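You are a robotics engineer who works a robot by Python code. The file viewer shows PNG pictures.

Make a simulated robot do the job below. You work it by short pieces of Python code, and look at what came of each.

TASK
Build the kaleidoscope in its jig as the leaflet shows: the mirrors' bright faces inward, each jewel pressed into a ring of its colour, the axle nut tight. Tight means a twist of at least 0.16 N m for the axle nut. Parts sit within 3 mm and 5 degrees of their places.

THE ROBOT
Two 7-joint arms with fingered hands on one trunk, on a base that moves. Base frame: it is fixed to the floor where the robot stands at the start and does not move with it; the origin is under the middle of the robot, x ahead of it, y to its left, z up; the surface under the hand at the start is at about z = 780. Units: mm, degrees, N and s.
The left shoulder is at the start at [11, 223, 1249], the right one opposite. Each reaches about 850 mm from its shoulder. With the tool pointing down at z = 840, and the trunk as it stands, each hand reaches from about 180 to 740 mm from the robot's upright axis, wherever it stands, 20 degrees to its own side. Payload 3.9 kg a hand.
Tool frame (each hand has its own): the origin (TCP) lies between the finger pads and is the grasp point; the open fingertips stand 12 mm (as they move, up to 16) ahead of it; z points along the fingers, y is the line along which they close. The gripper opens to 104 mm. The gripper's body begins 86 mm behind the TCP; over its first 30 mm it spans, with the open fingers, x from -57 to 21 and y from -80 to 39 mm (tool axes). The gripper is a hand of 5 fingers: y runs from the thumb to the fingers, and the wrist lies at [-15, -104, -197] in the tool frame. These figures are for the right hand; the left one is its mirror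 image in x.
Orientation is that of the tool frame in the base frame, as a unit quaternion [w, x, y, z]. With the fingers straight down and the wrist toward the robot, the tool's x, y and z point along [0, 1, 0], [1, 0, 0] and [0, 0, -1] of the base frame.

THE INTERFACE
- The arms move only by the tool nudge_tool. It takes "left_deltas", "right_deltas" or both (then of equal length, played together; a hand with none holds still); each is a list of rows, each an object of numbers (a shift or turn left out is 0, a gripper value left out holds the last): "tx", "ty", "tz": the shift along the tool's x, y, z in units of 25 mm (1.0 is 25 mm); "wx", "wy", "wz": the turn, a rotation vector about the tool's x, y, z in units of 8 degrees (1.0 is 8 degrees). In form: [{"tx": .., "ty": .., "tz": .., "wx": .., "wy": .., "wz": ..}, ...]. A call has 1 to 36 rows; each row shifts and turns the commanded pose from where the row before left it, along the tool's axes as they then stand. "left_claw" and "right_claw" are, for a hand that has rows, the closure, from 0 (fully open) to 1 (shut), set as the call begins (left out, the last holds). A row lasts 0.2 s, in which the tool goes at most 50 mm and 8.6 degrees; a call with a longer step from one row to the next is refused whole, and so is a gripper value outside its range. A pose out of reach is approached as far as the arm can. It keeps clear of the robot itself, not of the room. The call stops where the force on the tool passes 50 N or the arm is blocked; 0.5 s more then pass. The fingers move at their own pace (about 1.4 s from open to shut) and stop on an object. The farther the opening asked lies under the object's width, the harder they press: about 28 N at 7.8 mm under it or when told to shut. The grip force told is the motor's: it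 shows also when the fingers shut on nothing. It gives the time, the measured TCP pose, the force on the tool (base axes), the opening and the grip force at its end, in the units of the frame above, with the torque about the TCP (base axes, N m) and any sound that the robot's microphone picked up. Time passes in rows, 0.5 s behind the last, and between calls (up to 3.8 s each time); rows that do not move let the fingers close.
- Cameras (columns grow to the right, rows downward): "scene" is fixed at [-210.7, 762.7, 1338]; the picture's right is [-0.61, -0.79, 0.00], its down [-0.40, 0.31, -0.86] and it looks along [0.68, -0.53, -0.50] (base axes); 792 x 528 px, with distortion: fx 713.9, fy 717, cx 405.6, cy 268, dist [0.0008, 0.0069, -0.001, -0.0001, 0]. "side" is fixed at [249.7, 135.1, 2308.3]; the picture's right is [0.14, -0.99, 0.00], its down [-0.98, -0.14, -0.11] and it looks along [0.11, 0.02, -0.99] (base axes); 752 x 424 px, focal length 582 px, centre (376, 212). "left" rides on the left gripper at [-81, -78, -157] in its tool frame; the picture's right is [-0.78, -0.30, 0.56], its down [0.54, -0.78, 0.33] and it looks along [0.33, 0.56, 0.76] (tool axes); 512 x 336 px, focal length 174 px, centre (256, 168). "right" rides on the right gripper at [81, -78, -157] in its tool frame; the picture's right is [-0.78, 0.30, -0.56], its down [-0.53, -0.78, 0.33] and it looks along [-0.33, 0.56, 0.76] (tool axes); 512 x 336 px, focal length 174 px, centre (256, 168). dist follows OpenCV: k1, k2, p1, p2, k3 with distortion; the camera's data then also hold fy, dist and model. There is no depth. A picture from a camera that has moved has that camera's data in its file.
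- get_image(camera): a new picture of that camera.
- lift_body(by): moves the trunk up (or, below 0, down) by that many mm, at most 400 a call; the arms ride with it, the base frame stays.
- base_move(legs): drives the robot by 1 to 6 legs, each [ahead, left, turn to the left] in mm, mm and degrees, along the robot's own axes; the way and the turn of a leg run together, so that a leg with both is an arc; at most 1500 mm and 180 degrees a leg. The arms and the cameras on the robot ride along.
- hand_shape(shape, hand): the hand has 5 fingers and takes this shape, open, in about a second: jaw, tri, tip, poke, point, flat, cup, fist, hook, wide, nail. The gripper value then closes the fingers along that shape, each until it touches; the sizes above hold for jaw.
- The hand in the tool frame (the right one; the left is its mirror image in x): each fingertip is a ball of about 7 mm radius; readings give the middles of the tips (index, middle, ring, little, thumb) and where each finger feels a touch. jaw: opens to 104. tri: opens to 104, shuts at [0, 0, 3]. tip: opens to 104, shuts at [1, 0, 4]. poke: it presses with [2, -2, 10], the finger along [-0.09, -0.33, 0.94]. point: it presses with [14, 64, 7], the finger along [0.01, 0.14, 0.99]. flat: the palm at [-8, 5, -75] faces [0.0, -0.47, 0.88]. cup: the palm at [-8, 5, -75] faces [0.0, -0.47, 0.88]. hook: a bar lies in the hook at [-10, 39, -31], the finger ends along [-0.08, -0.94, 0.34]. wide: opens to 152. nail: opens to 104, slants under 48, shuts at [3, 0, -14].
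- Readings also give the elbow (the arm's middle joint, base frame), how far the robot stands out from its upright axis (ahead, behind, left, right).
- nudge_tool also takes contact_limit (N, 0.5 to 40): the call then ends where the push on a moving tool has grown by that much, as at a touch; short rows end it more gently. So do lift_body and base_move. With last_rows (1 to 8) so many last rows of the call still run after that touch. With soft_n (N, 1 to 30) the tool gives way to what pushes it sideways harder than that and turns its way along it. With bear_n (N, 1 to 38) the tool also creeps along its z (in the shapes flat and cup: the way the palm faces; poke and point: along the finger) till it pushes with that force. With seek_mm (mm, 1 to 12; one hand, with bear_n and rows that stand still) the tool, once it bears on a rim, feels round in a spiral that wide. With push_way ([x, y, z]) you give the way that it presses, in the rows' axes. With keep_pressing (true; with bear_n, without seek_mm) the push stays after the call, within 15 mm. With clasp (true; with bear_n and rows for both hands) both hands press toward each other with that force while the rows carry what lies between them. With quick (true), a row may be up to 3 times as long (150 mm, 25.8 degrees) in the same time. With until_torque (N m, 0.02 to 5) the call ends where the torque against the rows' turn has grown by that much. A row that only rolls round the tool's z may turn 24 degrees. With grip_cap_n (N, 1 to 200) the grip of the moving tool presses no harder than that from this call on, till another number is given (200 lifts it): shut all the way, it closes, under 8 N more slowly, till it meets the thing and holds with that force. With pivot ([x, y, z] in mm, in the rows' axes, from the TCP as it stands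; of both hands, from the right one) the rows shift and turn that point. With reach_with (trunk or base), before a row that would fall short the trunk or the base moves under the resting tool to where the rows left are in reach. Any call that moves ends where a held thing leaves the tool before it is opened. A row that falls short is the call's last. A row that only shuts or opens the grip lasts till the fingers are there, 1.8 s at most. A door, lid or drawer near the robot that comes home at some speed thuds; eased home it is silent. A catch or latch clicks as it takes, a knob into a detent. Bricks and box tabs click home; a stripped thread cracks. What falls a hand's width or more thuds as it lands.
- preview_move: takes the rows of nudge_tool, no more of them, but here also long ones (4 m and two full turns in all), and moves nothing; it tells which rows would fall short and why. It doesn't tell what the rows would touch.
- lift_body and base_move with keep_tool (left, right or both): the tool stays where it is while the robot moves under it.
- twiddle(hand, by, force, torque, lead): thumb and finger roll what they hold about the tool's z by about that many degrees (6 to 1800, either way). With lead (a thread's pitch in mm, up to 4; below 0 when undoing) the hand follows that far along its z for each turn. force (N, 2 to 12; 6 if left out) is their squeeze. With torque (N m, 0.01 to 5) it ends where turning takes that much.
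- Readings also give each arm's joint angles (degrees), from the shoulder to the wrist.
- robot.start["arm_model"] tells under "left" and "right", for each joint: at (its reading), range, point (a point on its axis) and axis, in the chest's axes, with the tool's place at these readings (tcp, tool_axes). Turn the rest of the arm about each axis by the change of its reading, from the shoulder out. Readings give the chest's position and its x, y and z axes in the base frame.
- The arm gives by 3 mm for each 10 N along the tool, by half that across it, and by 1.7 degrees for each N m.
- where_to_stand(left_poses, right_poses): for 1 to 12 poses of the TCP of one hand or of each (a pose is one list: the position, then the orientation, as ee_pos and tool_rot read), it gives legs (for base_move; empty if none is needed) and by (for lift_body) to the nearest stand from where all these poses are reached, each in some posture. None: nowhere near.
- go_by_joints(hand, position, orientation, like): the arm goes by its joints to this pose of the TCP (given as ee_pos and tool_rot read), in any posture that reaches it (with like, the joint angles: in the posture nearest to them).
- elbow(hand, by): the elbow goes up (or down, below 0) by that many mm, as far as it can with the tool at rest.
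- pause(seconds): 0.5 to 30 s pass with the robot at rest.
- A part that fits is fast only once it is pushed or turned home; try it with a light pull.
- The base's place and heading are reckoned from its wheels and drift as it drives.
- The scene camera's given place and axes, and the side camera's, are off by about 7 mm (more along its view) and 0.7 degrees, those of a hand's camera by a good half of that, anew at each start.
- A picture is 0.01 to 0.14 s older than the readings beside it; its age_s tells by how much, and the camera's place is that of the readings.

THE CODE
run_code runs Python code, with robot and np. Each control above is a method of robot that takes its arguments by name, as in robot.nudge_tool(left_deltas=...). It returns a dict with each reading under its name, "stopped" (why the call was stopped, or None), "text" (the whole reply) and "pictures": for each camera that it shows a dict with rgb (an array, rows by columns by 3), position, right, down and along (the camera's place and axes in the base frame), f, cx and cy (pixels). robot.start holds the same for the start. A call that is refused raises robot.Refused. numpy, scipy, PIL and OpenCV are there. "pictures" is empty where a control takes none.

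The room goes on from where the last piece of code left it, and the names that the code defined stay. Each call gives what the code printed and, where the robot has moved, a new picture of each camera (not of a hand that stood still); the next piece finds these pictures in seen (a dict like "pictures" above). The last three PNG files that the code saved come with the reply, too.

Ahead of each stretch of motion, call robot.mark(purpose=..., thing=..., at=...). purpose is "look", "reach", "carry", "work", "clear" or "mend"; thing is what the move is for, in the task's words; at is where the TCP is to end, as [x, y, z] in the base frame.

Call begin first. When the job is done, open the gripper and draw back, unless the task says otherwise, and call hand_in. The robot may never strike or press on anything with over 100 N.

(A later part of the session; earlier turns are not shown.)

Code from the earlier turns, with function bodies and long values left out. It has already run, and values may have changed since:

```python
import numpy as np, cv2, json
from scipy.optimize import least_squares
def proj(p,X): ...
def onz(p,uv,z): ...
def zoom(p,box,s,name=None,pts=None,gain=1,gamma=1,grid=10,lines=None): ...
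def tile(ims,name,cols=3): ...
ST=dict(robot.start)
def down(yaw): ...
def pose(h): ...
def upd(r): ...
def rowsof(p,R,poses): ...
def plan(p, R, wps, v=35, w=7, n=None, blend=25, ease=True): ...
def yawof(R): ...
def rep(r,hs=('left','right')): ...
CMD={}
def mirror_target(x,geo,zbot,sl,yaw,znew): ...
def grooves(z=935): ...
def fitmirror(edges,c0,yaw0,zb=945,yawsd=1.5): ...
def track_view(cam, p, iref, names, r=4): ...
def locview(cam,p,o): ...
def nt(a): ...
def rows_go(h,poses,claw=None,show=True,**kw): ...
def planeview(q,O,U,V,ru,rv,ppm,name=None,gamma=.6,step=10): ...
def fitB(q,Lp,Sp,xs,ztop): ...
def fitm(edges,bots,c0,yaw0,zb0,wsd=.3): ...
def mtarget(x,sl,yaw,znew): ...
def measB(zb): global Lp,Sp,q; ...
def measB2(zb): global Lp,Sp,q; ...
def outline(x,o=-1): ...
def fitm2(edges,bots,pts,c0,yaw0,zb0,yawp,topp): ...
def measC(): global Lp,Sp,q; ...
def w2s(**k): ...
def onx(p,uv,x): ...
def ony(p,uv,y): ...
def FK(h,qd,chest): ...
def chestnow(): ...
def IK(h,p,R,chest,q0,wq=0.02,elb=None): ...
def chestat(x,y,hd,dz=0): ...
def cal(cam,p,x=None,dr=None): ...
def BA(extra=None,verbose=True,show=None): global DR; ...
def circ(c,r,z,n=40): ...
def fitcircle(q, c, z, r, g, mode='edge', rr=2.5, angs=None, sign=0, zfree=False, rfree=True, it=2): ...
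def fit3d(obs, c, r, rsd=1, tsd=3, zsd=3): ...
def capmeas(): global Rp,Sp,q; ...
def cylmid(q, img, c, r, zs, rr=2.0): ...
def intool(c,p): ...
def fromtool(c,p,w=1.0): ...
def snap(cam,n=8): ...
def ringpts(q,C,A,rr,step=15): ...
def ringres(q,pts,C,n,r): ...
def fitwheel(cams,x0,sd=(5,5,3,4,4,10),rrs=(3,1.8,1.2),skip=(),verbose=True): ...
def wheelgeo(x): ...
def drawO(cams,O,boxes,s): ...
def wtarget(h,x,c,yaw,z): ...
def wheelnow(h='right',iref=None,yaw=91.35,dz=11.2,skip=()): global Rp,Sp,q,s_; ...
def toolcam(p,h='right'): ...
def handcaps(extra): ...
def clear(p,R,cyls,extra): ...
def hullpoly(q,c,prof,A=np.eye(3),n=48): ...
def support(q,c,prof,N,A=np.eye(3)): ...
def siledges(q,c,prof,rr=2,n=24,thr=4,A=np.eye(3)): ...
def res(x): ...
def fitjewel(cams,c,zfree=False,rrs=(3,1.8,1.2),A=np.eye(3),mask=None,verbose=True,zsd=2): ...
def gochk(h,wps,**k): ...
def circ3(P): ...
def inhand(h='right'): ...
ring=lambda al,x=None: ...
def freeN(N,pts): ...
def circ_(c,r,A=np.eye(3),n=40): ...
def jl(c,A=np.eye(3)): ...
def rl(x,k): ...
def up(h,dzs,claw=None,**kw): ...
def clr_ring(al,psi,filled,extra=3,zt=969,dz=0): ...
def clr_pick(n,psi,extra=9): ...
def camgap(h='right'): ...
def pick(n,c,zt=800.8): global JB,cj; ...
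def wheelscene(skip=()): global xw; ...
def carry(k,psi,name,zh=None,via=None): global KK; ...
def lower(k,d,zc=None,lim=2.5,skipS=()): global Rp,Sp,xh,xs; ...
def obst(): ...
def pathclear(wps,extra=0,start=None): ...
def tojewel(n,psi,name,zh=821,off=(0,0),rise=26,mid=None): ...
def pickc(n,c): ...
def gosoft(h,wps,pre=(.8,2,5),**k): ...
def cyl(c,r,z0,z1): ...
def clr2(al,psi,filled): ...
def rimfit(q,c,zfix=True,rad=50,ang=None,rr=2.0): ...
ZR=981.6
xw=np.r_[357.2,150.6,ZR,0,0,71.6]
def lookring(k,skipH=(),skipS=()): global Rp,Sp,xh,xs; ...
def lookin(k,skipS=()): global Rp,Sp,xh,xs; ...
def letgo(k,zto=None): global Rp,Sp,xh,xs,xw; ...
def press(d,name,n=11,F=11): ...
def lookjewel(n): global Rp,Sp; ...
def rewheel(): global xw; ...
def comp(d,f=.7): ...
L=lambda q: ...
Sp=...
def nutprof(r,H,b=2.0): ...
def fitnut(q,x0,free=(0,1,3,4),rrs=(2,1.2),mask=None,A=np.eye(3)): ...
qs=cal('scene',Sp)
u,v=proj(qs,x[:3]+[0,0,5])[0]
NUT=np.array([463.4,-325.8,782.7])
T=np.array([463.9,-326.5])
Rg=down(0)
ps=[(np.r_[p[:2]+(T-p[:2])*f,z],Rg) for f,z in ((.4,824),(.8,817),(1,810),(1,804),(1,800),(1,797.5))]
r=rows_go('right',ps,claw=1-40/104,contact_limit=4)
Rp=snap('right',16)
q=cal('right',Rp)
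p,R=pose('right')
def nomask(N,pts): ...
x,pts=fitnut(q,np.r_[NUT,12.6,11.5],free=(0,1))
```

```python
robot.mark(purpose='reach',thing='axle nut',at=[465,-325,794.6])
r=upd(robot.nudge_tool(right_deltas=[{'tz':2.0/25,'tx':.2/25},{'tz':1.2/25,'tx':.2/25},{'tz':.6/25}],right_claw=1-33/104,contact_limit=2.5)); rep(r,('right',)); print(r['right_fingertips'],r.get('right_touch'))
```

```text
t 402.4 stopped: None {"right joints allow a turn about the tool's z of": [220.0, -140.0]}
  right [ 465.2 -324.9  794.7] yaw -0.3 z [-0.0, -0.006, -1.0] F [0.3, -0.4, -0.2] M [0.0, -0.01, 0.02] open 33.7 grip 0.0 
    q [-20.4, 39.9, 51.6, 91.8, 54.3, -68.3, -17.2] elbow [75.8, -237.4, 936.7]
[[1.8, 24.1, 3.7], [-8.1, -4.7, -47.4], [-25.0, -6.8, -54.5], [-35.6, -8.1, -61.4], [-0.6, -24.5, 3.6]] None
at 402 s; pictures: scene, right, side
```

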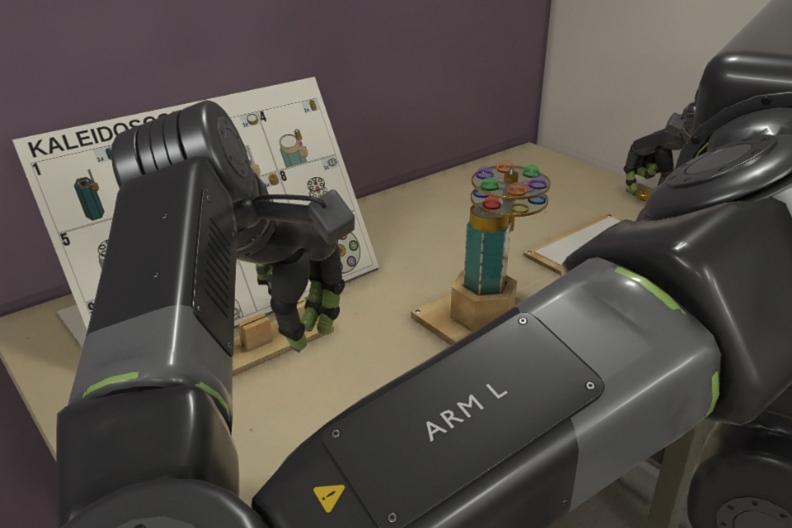

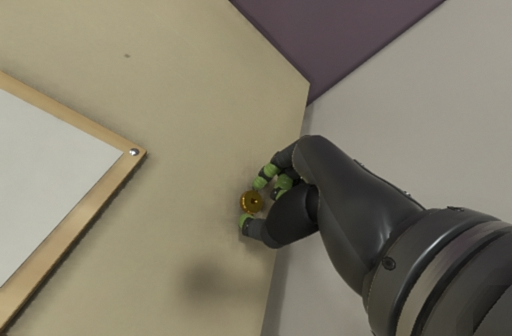

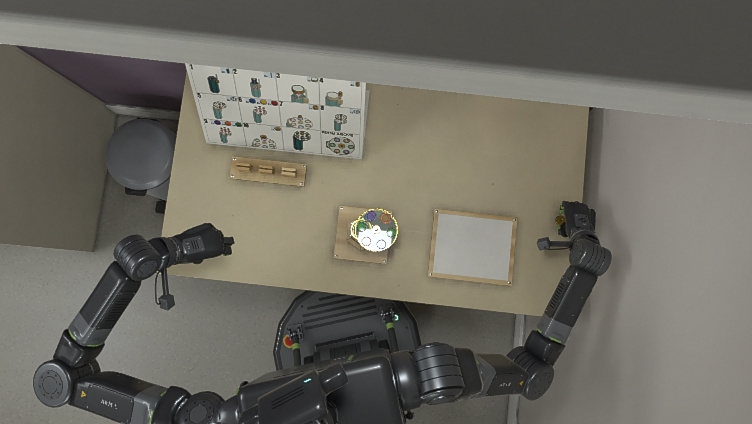

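```python
r=upd(robot.nudge_tool(right_deltas=[{'tx':-.7/25,'tz':.4/25},{},{},{}],right_claw=1.0,grip_cap_n=12)); rep(r,('right',)); print(r['right_fingertips'],r.get('right_touch'))
Rp=snap('right',16); q=cal('right',Rp); p,R=pose('right')
def notips(N,pts):
    T=proj(q,[p+R@np.array(t) for t in np.array(ST['right_fingertips'])[[0,4]]]); return np.min(np.linalg.norm(pts[:,None]-T[None],axis=2),1)>8.5
x,pts=fitnut(q,np.r_[464.4,-325.4,782.7,12.6,11.5],free=(0,1),mask=notips); NB=R.T@(x[:3]-p); print('in tool',NB)
Rp0=Rp; R0=R.copy()
zoom(Rp,(215,165,295,240),12,'a.png',pts=pts,lines=[hullpoly(q,x[:3],nutprof(x[3],x[4]))],gamma=.8)
```

```text
t 404.5 stopped: None {'left_mean force': [-0.28, 0.21, -0.03], 'right_mean force': [-0.23, 0.28, 0.06], 'right_touch': [[0.9, 12.6, 4.0], None, None, None, [-0.6, -12.9, 3.5]], "right joints allow a turn about the tool's z of": [220.0, -140.0]}
  right [ 464.3 -325.9  794.5] yaw -0.3 z [-0.0, -0.006, -1.0] F [0.3, 1.2, 0.6] M [0.03, 0.02, -0.05] open 20.5 grip 12.4 
    q [-20.3, 39.9, 51.6, 91.6, 54.4, -68.2, -17.4] elbow [75.8, -237.4, 936.7]
[[0.6, 15.9, 4.3], [-8.2, -3.3, -58.4], [-24.8, -6.0, -65.2], [-36.3, -6.1, -70.0], [0.4, -17.7, 2.8]] [[0.9, 12.6, 4.0], None, None, None, [-0.6, -12.9, 3.5]]
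nut [ 464.18 -325.9   782.7    12.6    11.5 ] n 20 med 0.44
in tool [ 0.07 -0.12 11.8 ]
at 405 s; pictures: scene, right, side, a.png
```

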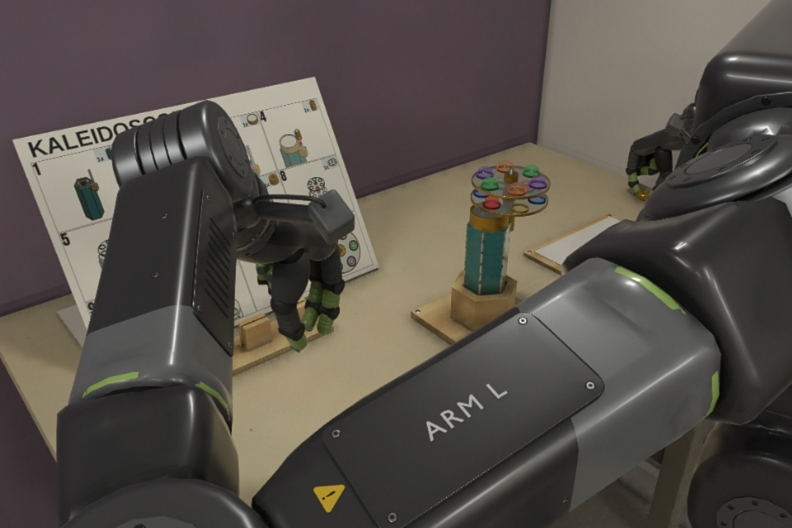

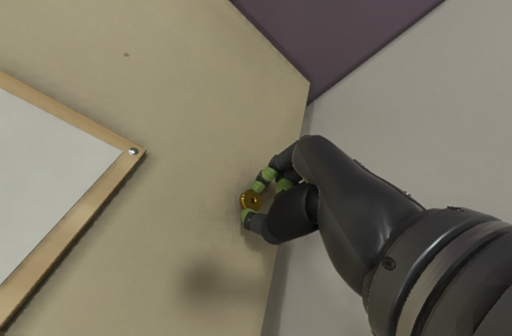

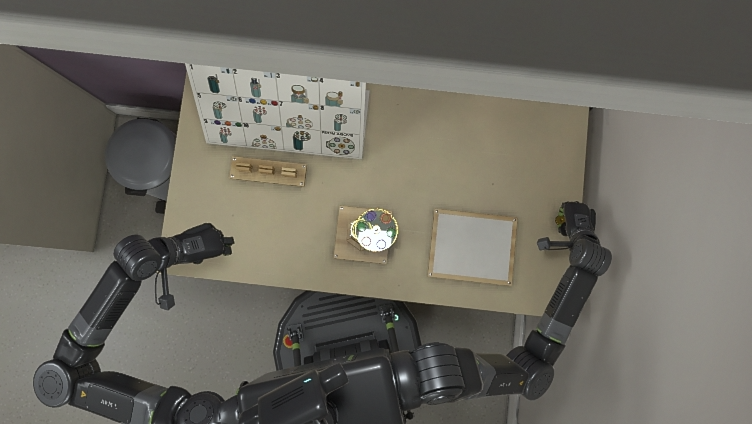

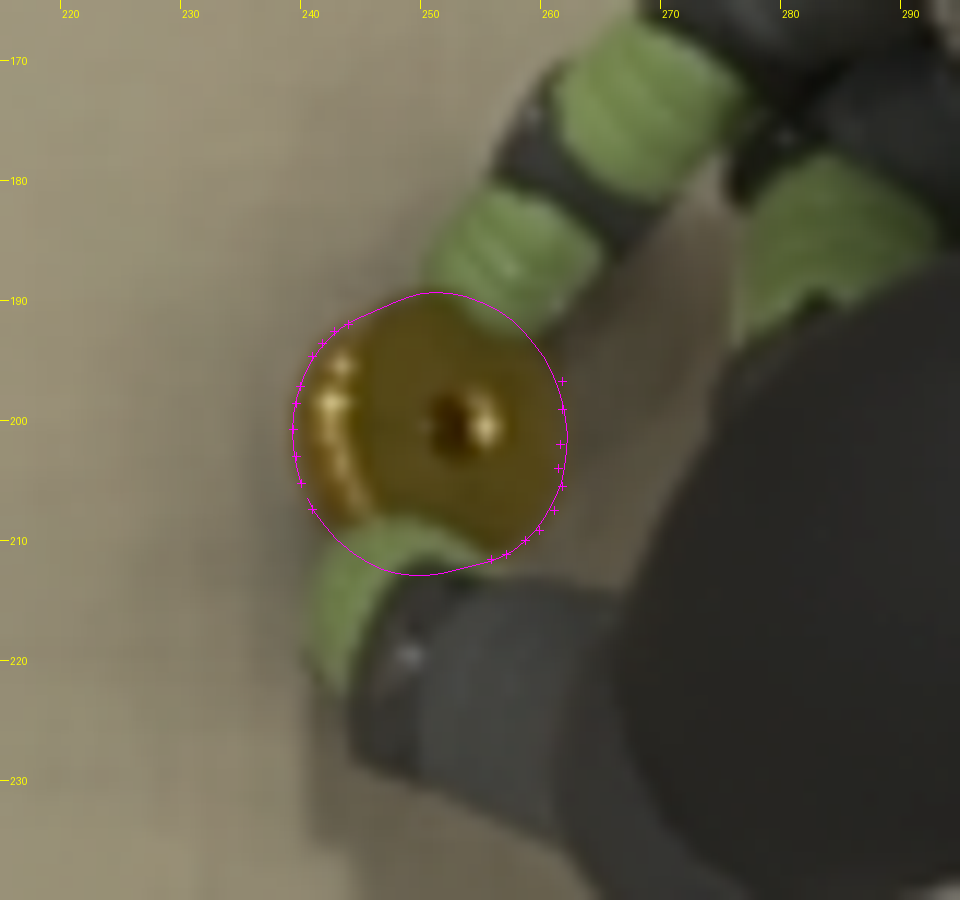

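```python
AXN=np.array([356.8,150.4]); YN=85
p,R=pose('right')
Rt=down(YN)@(down(yawof(R0)).T@R0)   # keep the nut level as it lay
print(np.round(Rt[:,2],4))
T=AXN-(Rt@NB)[:2]
wps=[(p+[-3,8,45],R),(np.array([385,20,1032.]),down(62)),(np.r_[T,1034],Rt),(np.r_[T,1014],Rt)]
ps=[(p+[0,0,z],R) for z in (2,7)]; ps+=plan(ps[-1][0],R,wps,v=32,w=6,blend=30)
pv=robot.preview_move(right_deltas=rowsof(p,R,ps))['text']; print(len(ps),pv)
print('lowest TCP near wheel',min(a[2] for a,b in ps if np.linalg.norm(a[:2]-AXN)<110),'min wrist y',min((a+b@[-15,-104,-197])[1] for a,b in ps))
if pv.startswith('every row'):
    robot.mark(purpose='carry',thing='axle nut',at=[T[0],T[1],1014])
    r=rows_go('right',ps); CMD['right']=ps[-1]; print(camgap(),r['right_fingertips'],r.get('right_touch'))
    Rp=snap('right',16); Sp=snap('scene',16); q=cal('right',Rp); qs=cal('scene',Sp); p,R=pose('right')
    An=R@R0.T
    x,pts=fitnut(q,np.r_[p+R@NB,12.6,11.5],free=(0,1),mask=notips,A=An); print('in tool',R.T@(x[:3]-p))
    tile([zoom(Rp,(215,165,295,240),11,pts=pts,gamma=.8),zoom(Sp,(480,130,545,195),13,gamma=.8)],'a.png')
```

```text
[ 0.01 -0.   -1.  ]
23 every row is in reach
right fingertips at the last pose, as now bent (base frame): [[356.0, 166.0, 1010.0], [363.0, 146.0, 1072.0], [380.0, 142.0, 1079.0], [392.0, 141.0, 1084.0], [354.0, 132.0, 1011.0]]
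lowest TCP near wheel 1014.0 min wrist y -339.1965768209708
err [-0.71 -0.42  0.6 ]
t 410.2 stopped: None {'right_touch': [[0.8, 11.5, 4.2], None, None, None, [0.3, -12.9, 4.0]], "right joints allow a turn about the tool's z of": [20.0, -140.0]}
  right [ 356.1  150.1 1014.6] yaw 85.0 z [0.0, 0.002, -1.0] F [0.4, -0.5, 0.1] M [-0.02, 0.01, 0.0] open 19.9 grip 12.1 
    q [-26.9, 119.1, 31.9, 133.3, 117.6, -36.0, -15.3] elbow [272.1, -234.7, 1299.6]
106.06867211689584 [[0.7, 15.1, 3.7], [-7.9, -1.8, -59.0], [-25.5, -4.4, -65.8], [-37.7, -5.1, -71.3], [0.4, -17.7, 2.8]] [[0.8, 11.5, 4.2], None, None, None, [0.3, -12.9, 4.0]]
nut [ 355.88  149.31 1002.8    12.6    11.5 ] n 19 med 0.45
in tool [ 0.15 -0.83 11.8 ]
at 410 s; pictures: scene, right, side, a.png
```

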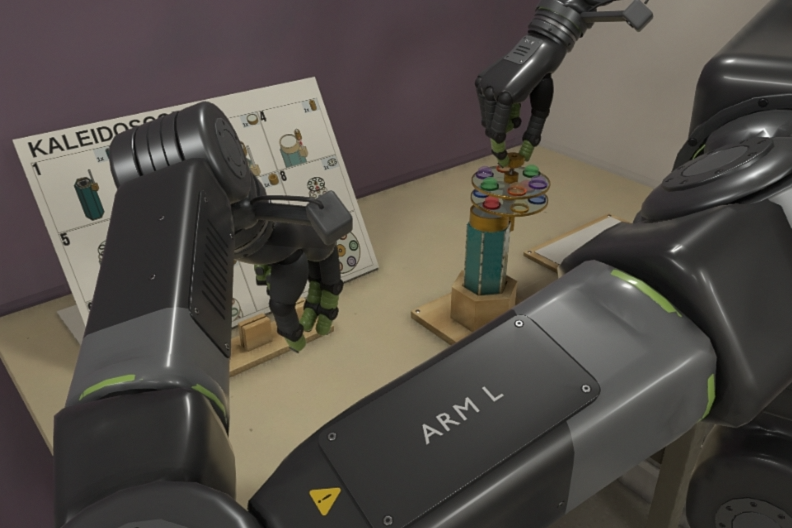

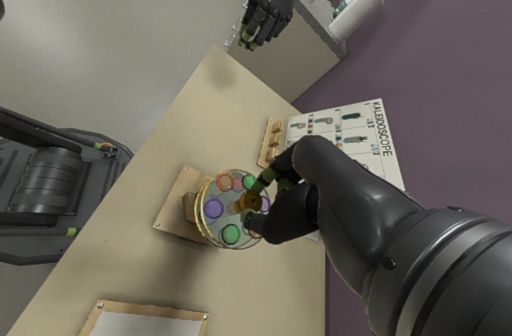

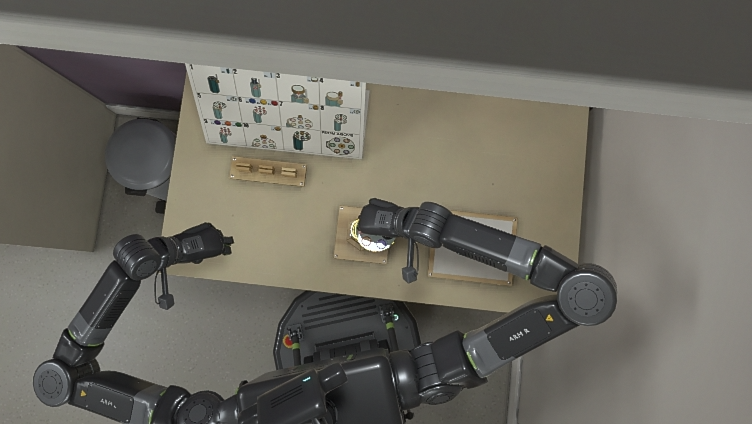

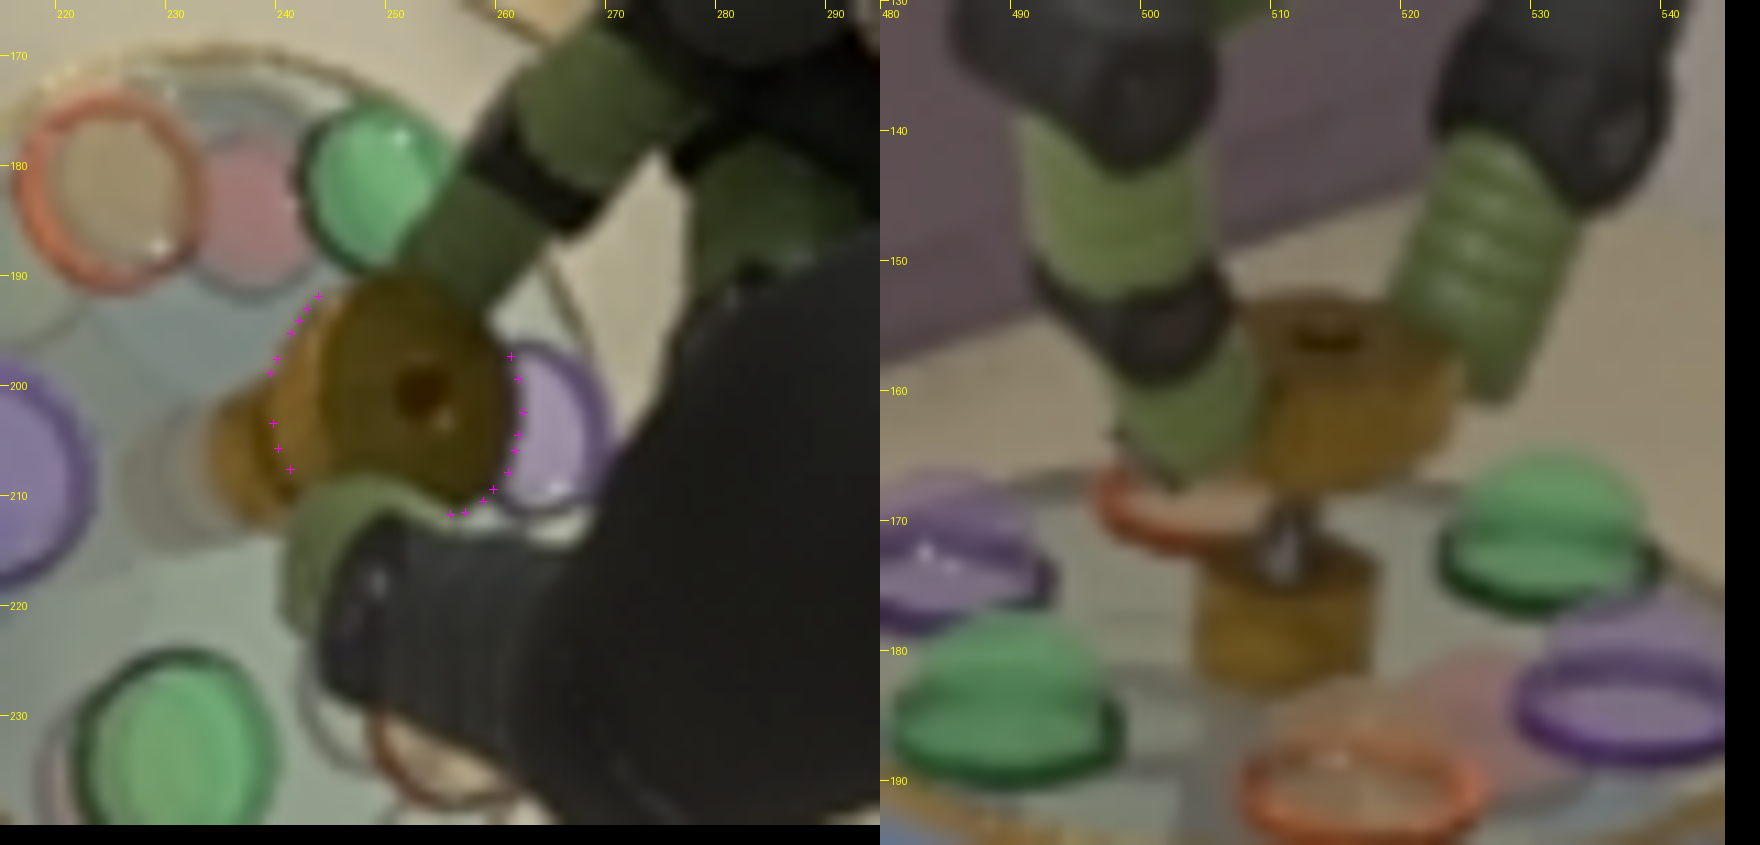

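```python
p,R=pose('right')
xs_,_=fitwheel([qs],np.r_[356.8,150.4,ZR,0,0,87],sd=(1,1,.2,2,2,4))
xh_,_=fitwheel([q],np.r_[356.8,150.4,ZR,0,0,87],sd=(3,3,.5,.5,.5,3),skip=(5,4,0))
xh2,_=fitwheel([q],np.r_[356.8,150.4,ZR,0,0,87],sd=(3,3,.5,.5,.5,3))
nb=p+R@np.array([.15,-.8,11.8]); print('nut bottom (kin+hand)',nb)
def lat(q,uv,z,ref):
    X=onz(q,uv,z); d=np.r_[ref[:2],0]-np.r_[q['position'][:2],0]; d/=np.linalg.norm(d); h=np.array([-d[1],d[0],0]); return (X-np.r_[ref[:2],z])@h,(X-np.r_[ref[:2],z])@d,h[:2]
ref=np.array([356.8,150.4])
print('scene nut hole',lat(qs,(514.5,156.0),nb[2]+11.5,ref))
print('scene axle',cylmid(qs,Sp['rgb'],ref,3,[992,993.5],1.5))
print('scene hub',cylmid(qs,Sp['rgb'],ref,9,[983,985,987],2))
print('hand nut hole',lat(q,(253.3,200.6),nb[2]+11.5,ref))
print('hand hub',cylmid(q,Rp['rgb'],ref,9,[983,985],2))
Ln=lambda q:[proj(q,c) for c in cyl(nb,13,nb[2],nb[2]+11.5)+cyl(nb,3.3,nb[2]+11.5,nb[2]+11.5)+cyl(ref,9,980,990)+cyl(ref,3,990,996)]
tile([zoom(Rp,(225,182,270,222),20,lines=Ln(q),gamma=.7),zoom(Sp,(495,146,535,186),20,lines=Ln(qs),gamma=.7)],'a.png')
```

```text
wheel [357.22 149.97 981.62  -0.39   0.28  86.69] n 122 med 0.57 sd [0.32 0.35 0.19 0.16 0.18 0.26]
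wheel [358.11 149.12 981.33  -0.2   -0.09  86.55] n 70 med 0.49 sd [0.23 0.19 0.47 0.55 0.44 0.3 ]
wheel [358.11 149.29 981.3   -0.45  -0.81  86.86] n 106 med 0.54 sd [0.22 0.16 0.45 0.49 0.43 0.19]
nut bottom (kin+hand) [ 355.88  149.34 1002.8 ]
scene nut hole (np.float64(-2.027036535052199), np.float64(-1.6070801997009787), array([0.73, 0.68]))
scene axle (array([0.73, 0.68]), array([ 0.  , -0.07]), array([1.5 , 2.88]))
scene hub (array([0.73, 0.68]), array([-0.12, -0.07, -0.02]), array([8.72, 8.72, 8.77]))
hand nut hole (np.float64(-0.20035362576216686), np.float64(-2.3215560154354895), array([-0.63,  0.78]))
hand hub (array([-0.63,  0.78]), array([0.13, 0.18]), array([7.12, 7.17]))
at 410 s; pictures: a.png
```

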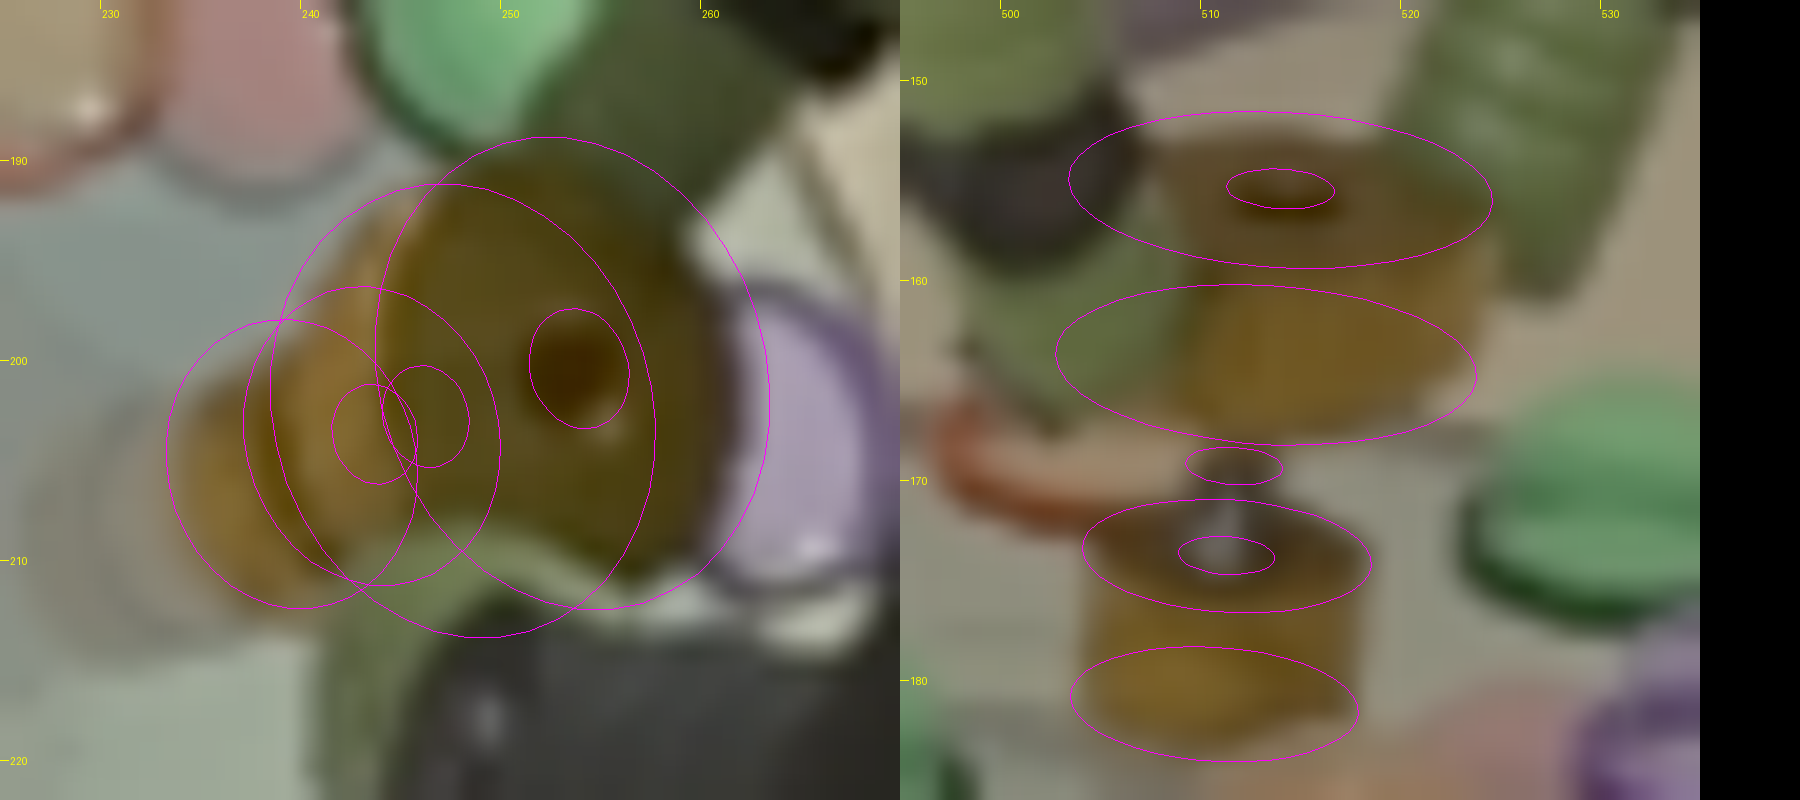

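```python
p,R=pose('right'); T=p[:2]+[1.95,-.2]
robot.mark(purpose='carry',thing='axle nut',at=[T[0],T[1],1005])
ps=[(np.r_[T,z],R) for z in (1012.5,1010.5,1009,1007.7,1006.4,1005.1,1003.8,1002.5,1001.2)]
r=rows_go('right',ps,contact_limit=2.5); print(r['right_fingertips'],r.get('right_touch'))
def looknut():
    global Rp,Sp,q,qs
    Rp=snap('right',12); Sp=snap('scene',16); q=cal('right',Rp); qs=cal('scene',Sp); p,R=pose('right')
    xs_,_=fitwheel([qs],np.r_[356.8,150.4,ZR,0,0,xw[5]],sd=(1,1,.2,2,2,4)); xw[5]=xs_[5]
    xh,_=fitwheel([q],np.r_[356.8,150.4,ZR,0,0,xw[5]],sd=(3,3,.5,.5,.5,3)); print('wheel in tool',R.T@(xh[:3]-p))
    Ln=lambda q:[proj(q,c) for c in cyl(ref,9,980,990)+cyl(ref,13,990,1001.5)]
    tile([zoom(Rp,(225,178,280,228),16,gamma=.7),zoom(Sp,(488,146,538,191),18,gamma=.7),zoom(Sp,(488,146,538,191),18,gamma=.7,lines=Ln(qs))],'a.png',2)
xw[5]=86.8
looknut()
```

```text
err [-0.35  0.2   6.3 ]
t 411.8 stopped: stopped in row 6 (right hand): the force on the tool changed by as much as was asked; the commanded pose now lies on the row's line, as far along as the tool got {'right_touch': [[1.0, 10.6, 4.4], None, None, None, [0.4, -13.2, 3.1]], "right joints allow a turn about the tool's z of": [10.0, -140.0], 'stopped in row 6 (right hand)': "the force on the tool changed by as much as was asked; the commanded pose now lies on the row's line, as far along as the tool got"}
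  right [ 357.7  150.1 1007.5] yaw 85.0 z [0.0, 0.004, -1.0] F [-0.2, 0.5, 0.6] M [0.01, -0.02, 0.01] open 19.9 grip 12.1 
    q [-27.9, 119.4, 31.6, 133.1, 116.8, -35.1, -15.5] elbow [273.7, -228.6, 1297.8]
[[0.7, 15.1, 3.7], [-7.9, -1.8, -59.0], [-25.5, -4.4, -65.8], [-37.7, -5.1, -71.3], [0.4, -17.7, 2.8]] [[1.0, 10.6, 4.4], None, None, None, [0.4, -13.2, 3.1]]
wheel [357.2  149.84 981.61  -0.49   0.28  86.7 ] n 112 med 0.50 sd [0.32 0.35 0.19 0.18 0.18 0.3 ]
wheel [357.56 148.91 980.89  -1.09  -0.23  86.56] n 102 med 0.49 sd [0.25 0.18 0.51 0.5  0.38 0.19]
wheel in tool [ 0.03 -1.31 26.6 ]
at 412 s; pictures: scene, right, side, a.png
```

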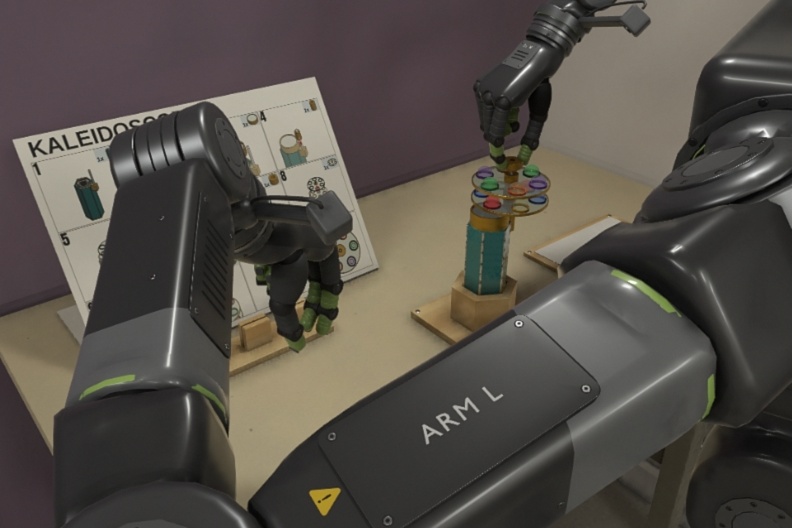

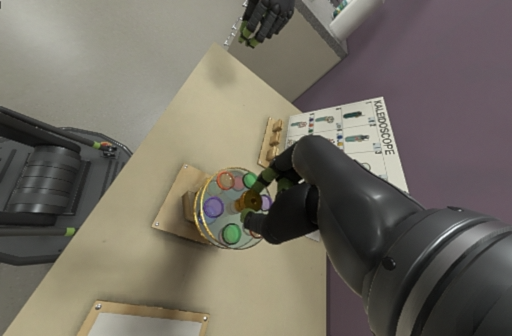

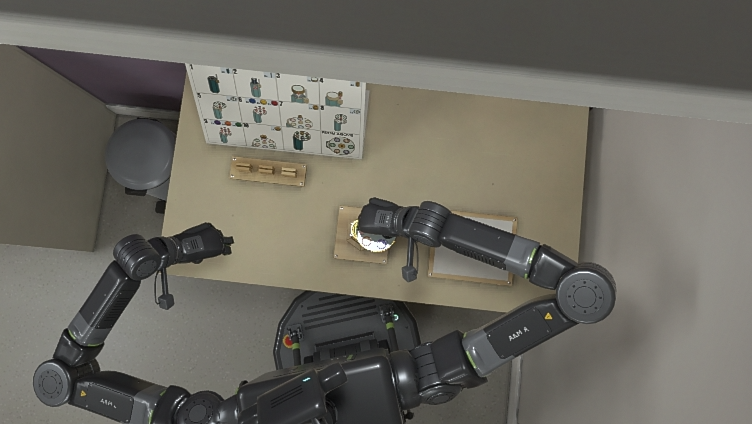

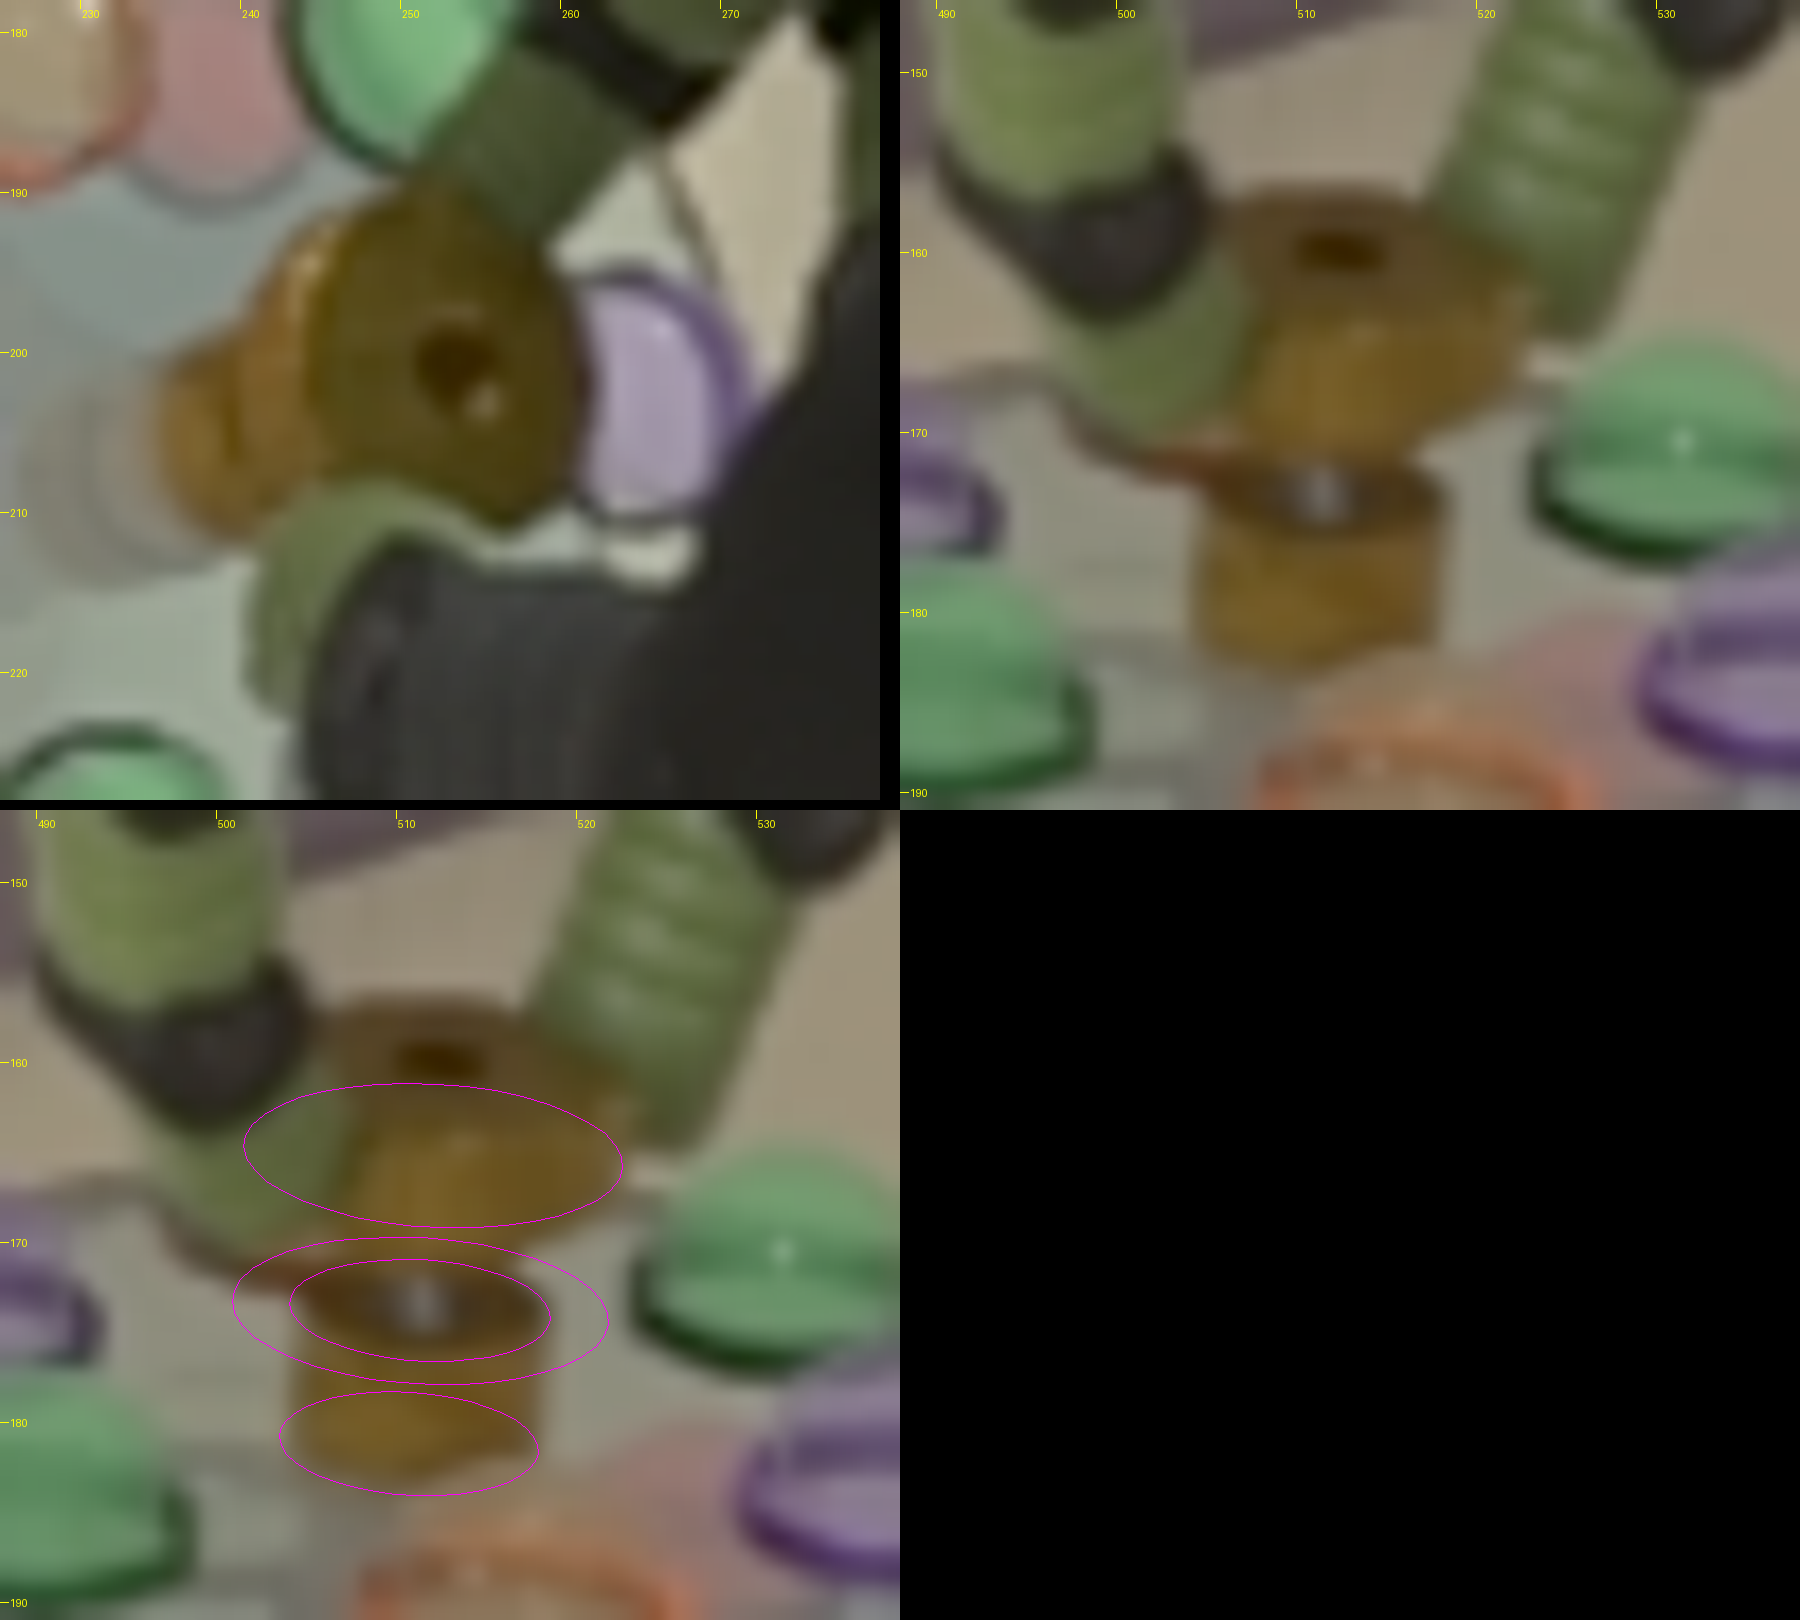

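```python
p,R=pose('right')
print('scene nut hole',lat(qs,(512.5,159.9),p[2]-.3,ref))
print('scene axle',cylmid(qs,Sp['rgb'],ref,3,[991.5],1.5),cylmid(qs,Sp['rgb'],ref,9,[984,986],2))
x,pts=fitnut(q,np.r_[p+R@NB,12.6,11.5],free=(0,1),mask=notips,A=R@R0.T); print('in tool',R.T@(x[:3]-p))
for n in (2,3,4,5,6):
    print(n*8,robot.preview_move(right_deltas=[{'wz':1.0}]*n)['text'][:420].replace('\n',' | '))
```

```text
scene nut hole (np.float64(0.006855102299637847), np.float64(3.1010974706132837), array([0.73, 0.68]))
scene axle (array([0.73, 0.68]), array([0.]), array([1.5])) (array([0.73, 0.68]), array([-0.2 , -0.22]), array([8.8 , 8.88]))
nut [357.89 149.72 995.7   12.6   11.5 ] n 18 med 0.74
in tool [-0.22 -0.41 11.8 ]
16 every row is in reach | right fingertips at the last pose, as now bent (base frame): [[362.0, 164.0, 1004.0], [365.0, 145.0, 1067.0], [380.0, 137.0, 1073.0], [391.0, 132.0, 1079.0], [352.0, 133.0, 1005.0]]
24 every row is in reach | right fingertips at the last pose, as now bent (base frame): [[364.0, 164.0, 1004.0], [364.0, 144.0, 1067.0], [378.0, 134.0, 1073.0], [388.0, 128.0, 1079.0], [349.0, 134.0, 1005.0]]
32 every row is in reach | right fingertips at the last pose, as now bent (base frame): [[366.0, 163.0, 1004.0], [363.0, 144.0, 1067.0], [375.0, 132.0, 1073.0], [384.0, 124.0, 1079.0], [347.0, 136.0, 1005.0]]
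40 right hand would fall short: row 5 (row 5: joint 4 at its end (1 is at the shoulder); short by 1.0 mm and 6.0 degrees; the last pose is in reach with the trunk moved by -100.0 mm; with reach_with the robot looks for a place from which the rows are in reach) | right fingertips at the last pose, as now bent (base frame): [[368.0, 161.0, 1004.0], [362.0, 143.0, 1067.0], [373.0, 129.0, 1073.0], [380.0, 120.0, 1079.0], [345
48 right hand would fall short: row 5, 6 (row 5: joint 4 at its end (1 is at the shoulder); short by 1.0 mm and 6.0 degrees; the last pose is in reach with the trunk moved by -100.0 mm; with reach_with the robot looks for a place from which the rows are in reach) | right fingertips at the last pose, as now bent (base frame): [[369.0, 160.0, 1004.0], [361.0, 142.0, 1067.0], [370.0, 128.0, 1073.0], [376.0, 117.0, 1079.0], [
at 412 s; pictures: scene, side
```

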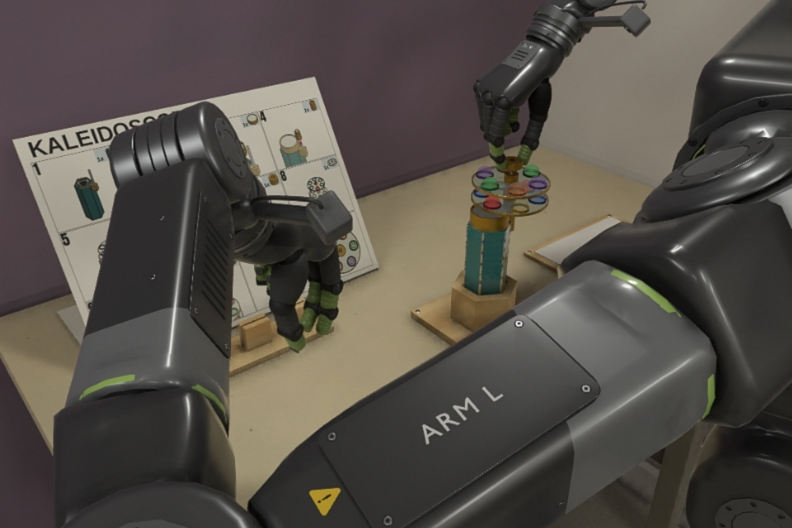

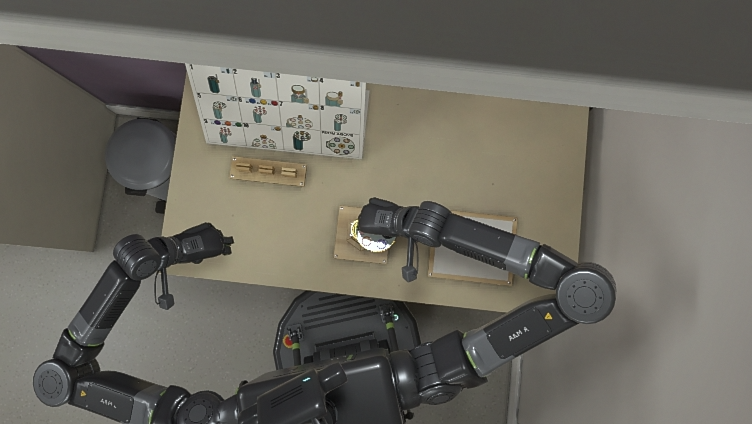

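```python
p,R=pose('right')
robot.mark(purpose='work',thing='axle nut',at=p.tolist())
r=upd(robot.nudge_tool(right_deltas=[{},{},{}]+[{'wz':.5}]*6+[{},{}],bear_n=4,pivot=[0,-.8,0])); rep(r,('right',)); print(r['right_fingertips'],r.get('heard'))
looknut()
```

```text
t 414.2 stopped: None {'left_mean force': [0.28, -0.33, -0.47], 'right_mean force': [0.04, -0.9, 3.55], 'right_touch': [[-0.2, 10.7, 4.9], None, None, None, [0.9, -12.5, 3.3]], "right joints allow a turn about the tool's z of": [0.0, 0.0]}
  right [ 357.1  150.8 1006.7] yaw 61.0 z [-0.0, 0.006, -1.0] F [0.0, 0.5, 3.2] M [0.03, 0.03, 0.04] open 20.3 grip 12.1 
    q [-16.3, 130.7, 18.4, 141.3, 85.5, -23.9, 38.7] elbow [251.0, -199.6, 1360.1]
[[0.6, 14.6, 4.6], [-7.9, -1.8, -59.0], [-25.5, -4.4, -65.8], [-37.7, -5.1, -71.3], [1.6, -17.3, 2.3]] None
wheel [357.14 149.81 981.62  -0.52   0.34  86.7 ] n 109 med 0.42 sd [0.33 0.35 0.19 0.18 0.18 0.28]
wheel [356.29 149.37 981.42  -0.25  -0.16  86.91] n 100 med 0.57 sd [0.24 0.09 0.39 0.41 0.34 0.18]
wheel in tool [-0.07 -1.78 25.27]
at 414 s; pictures: scene, right, side, a.png
```

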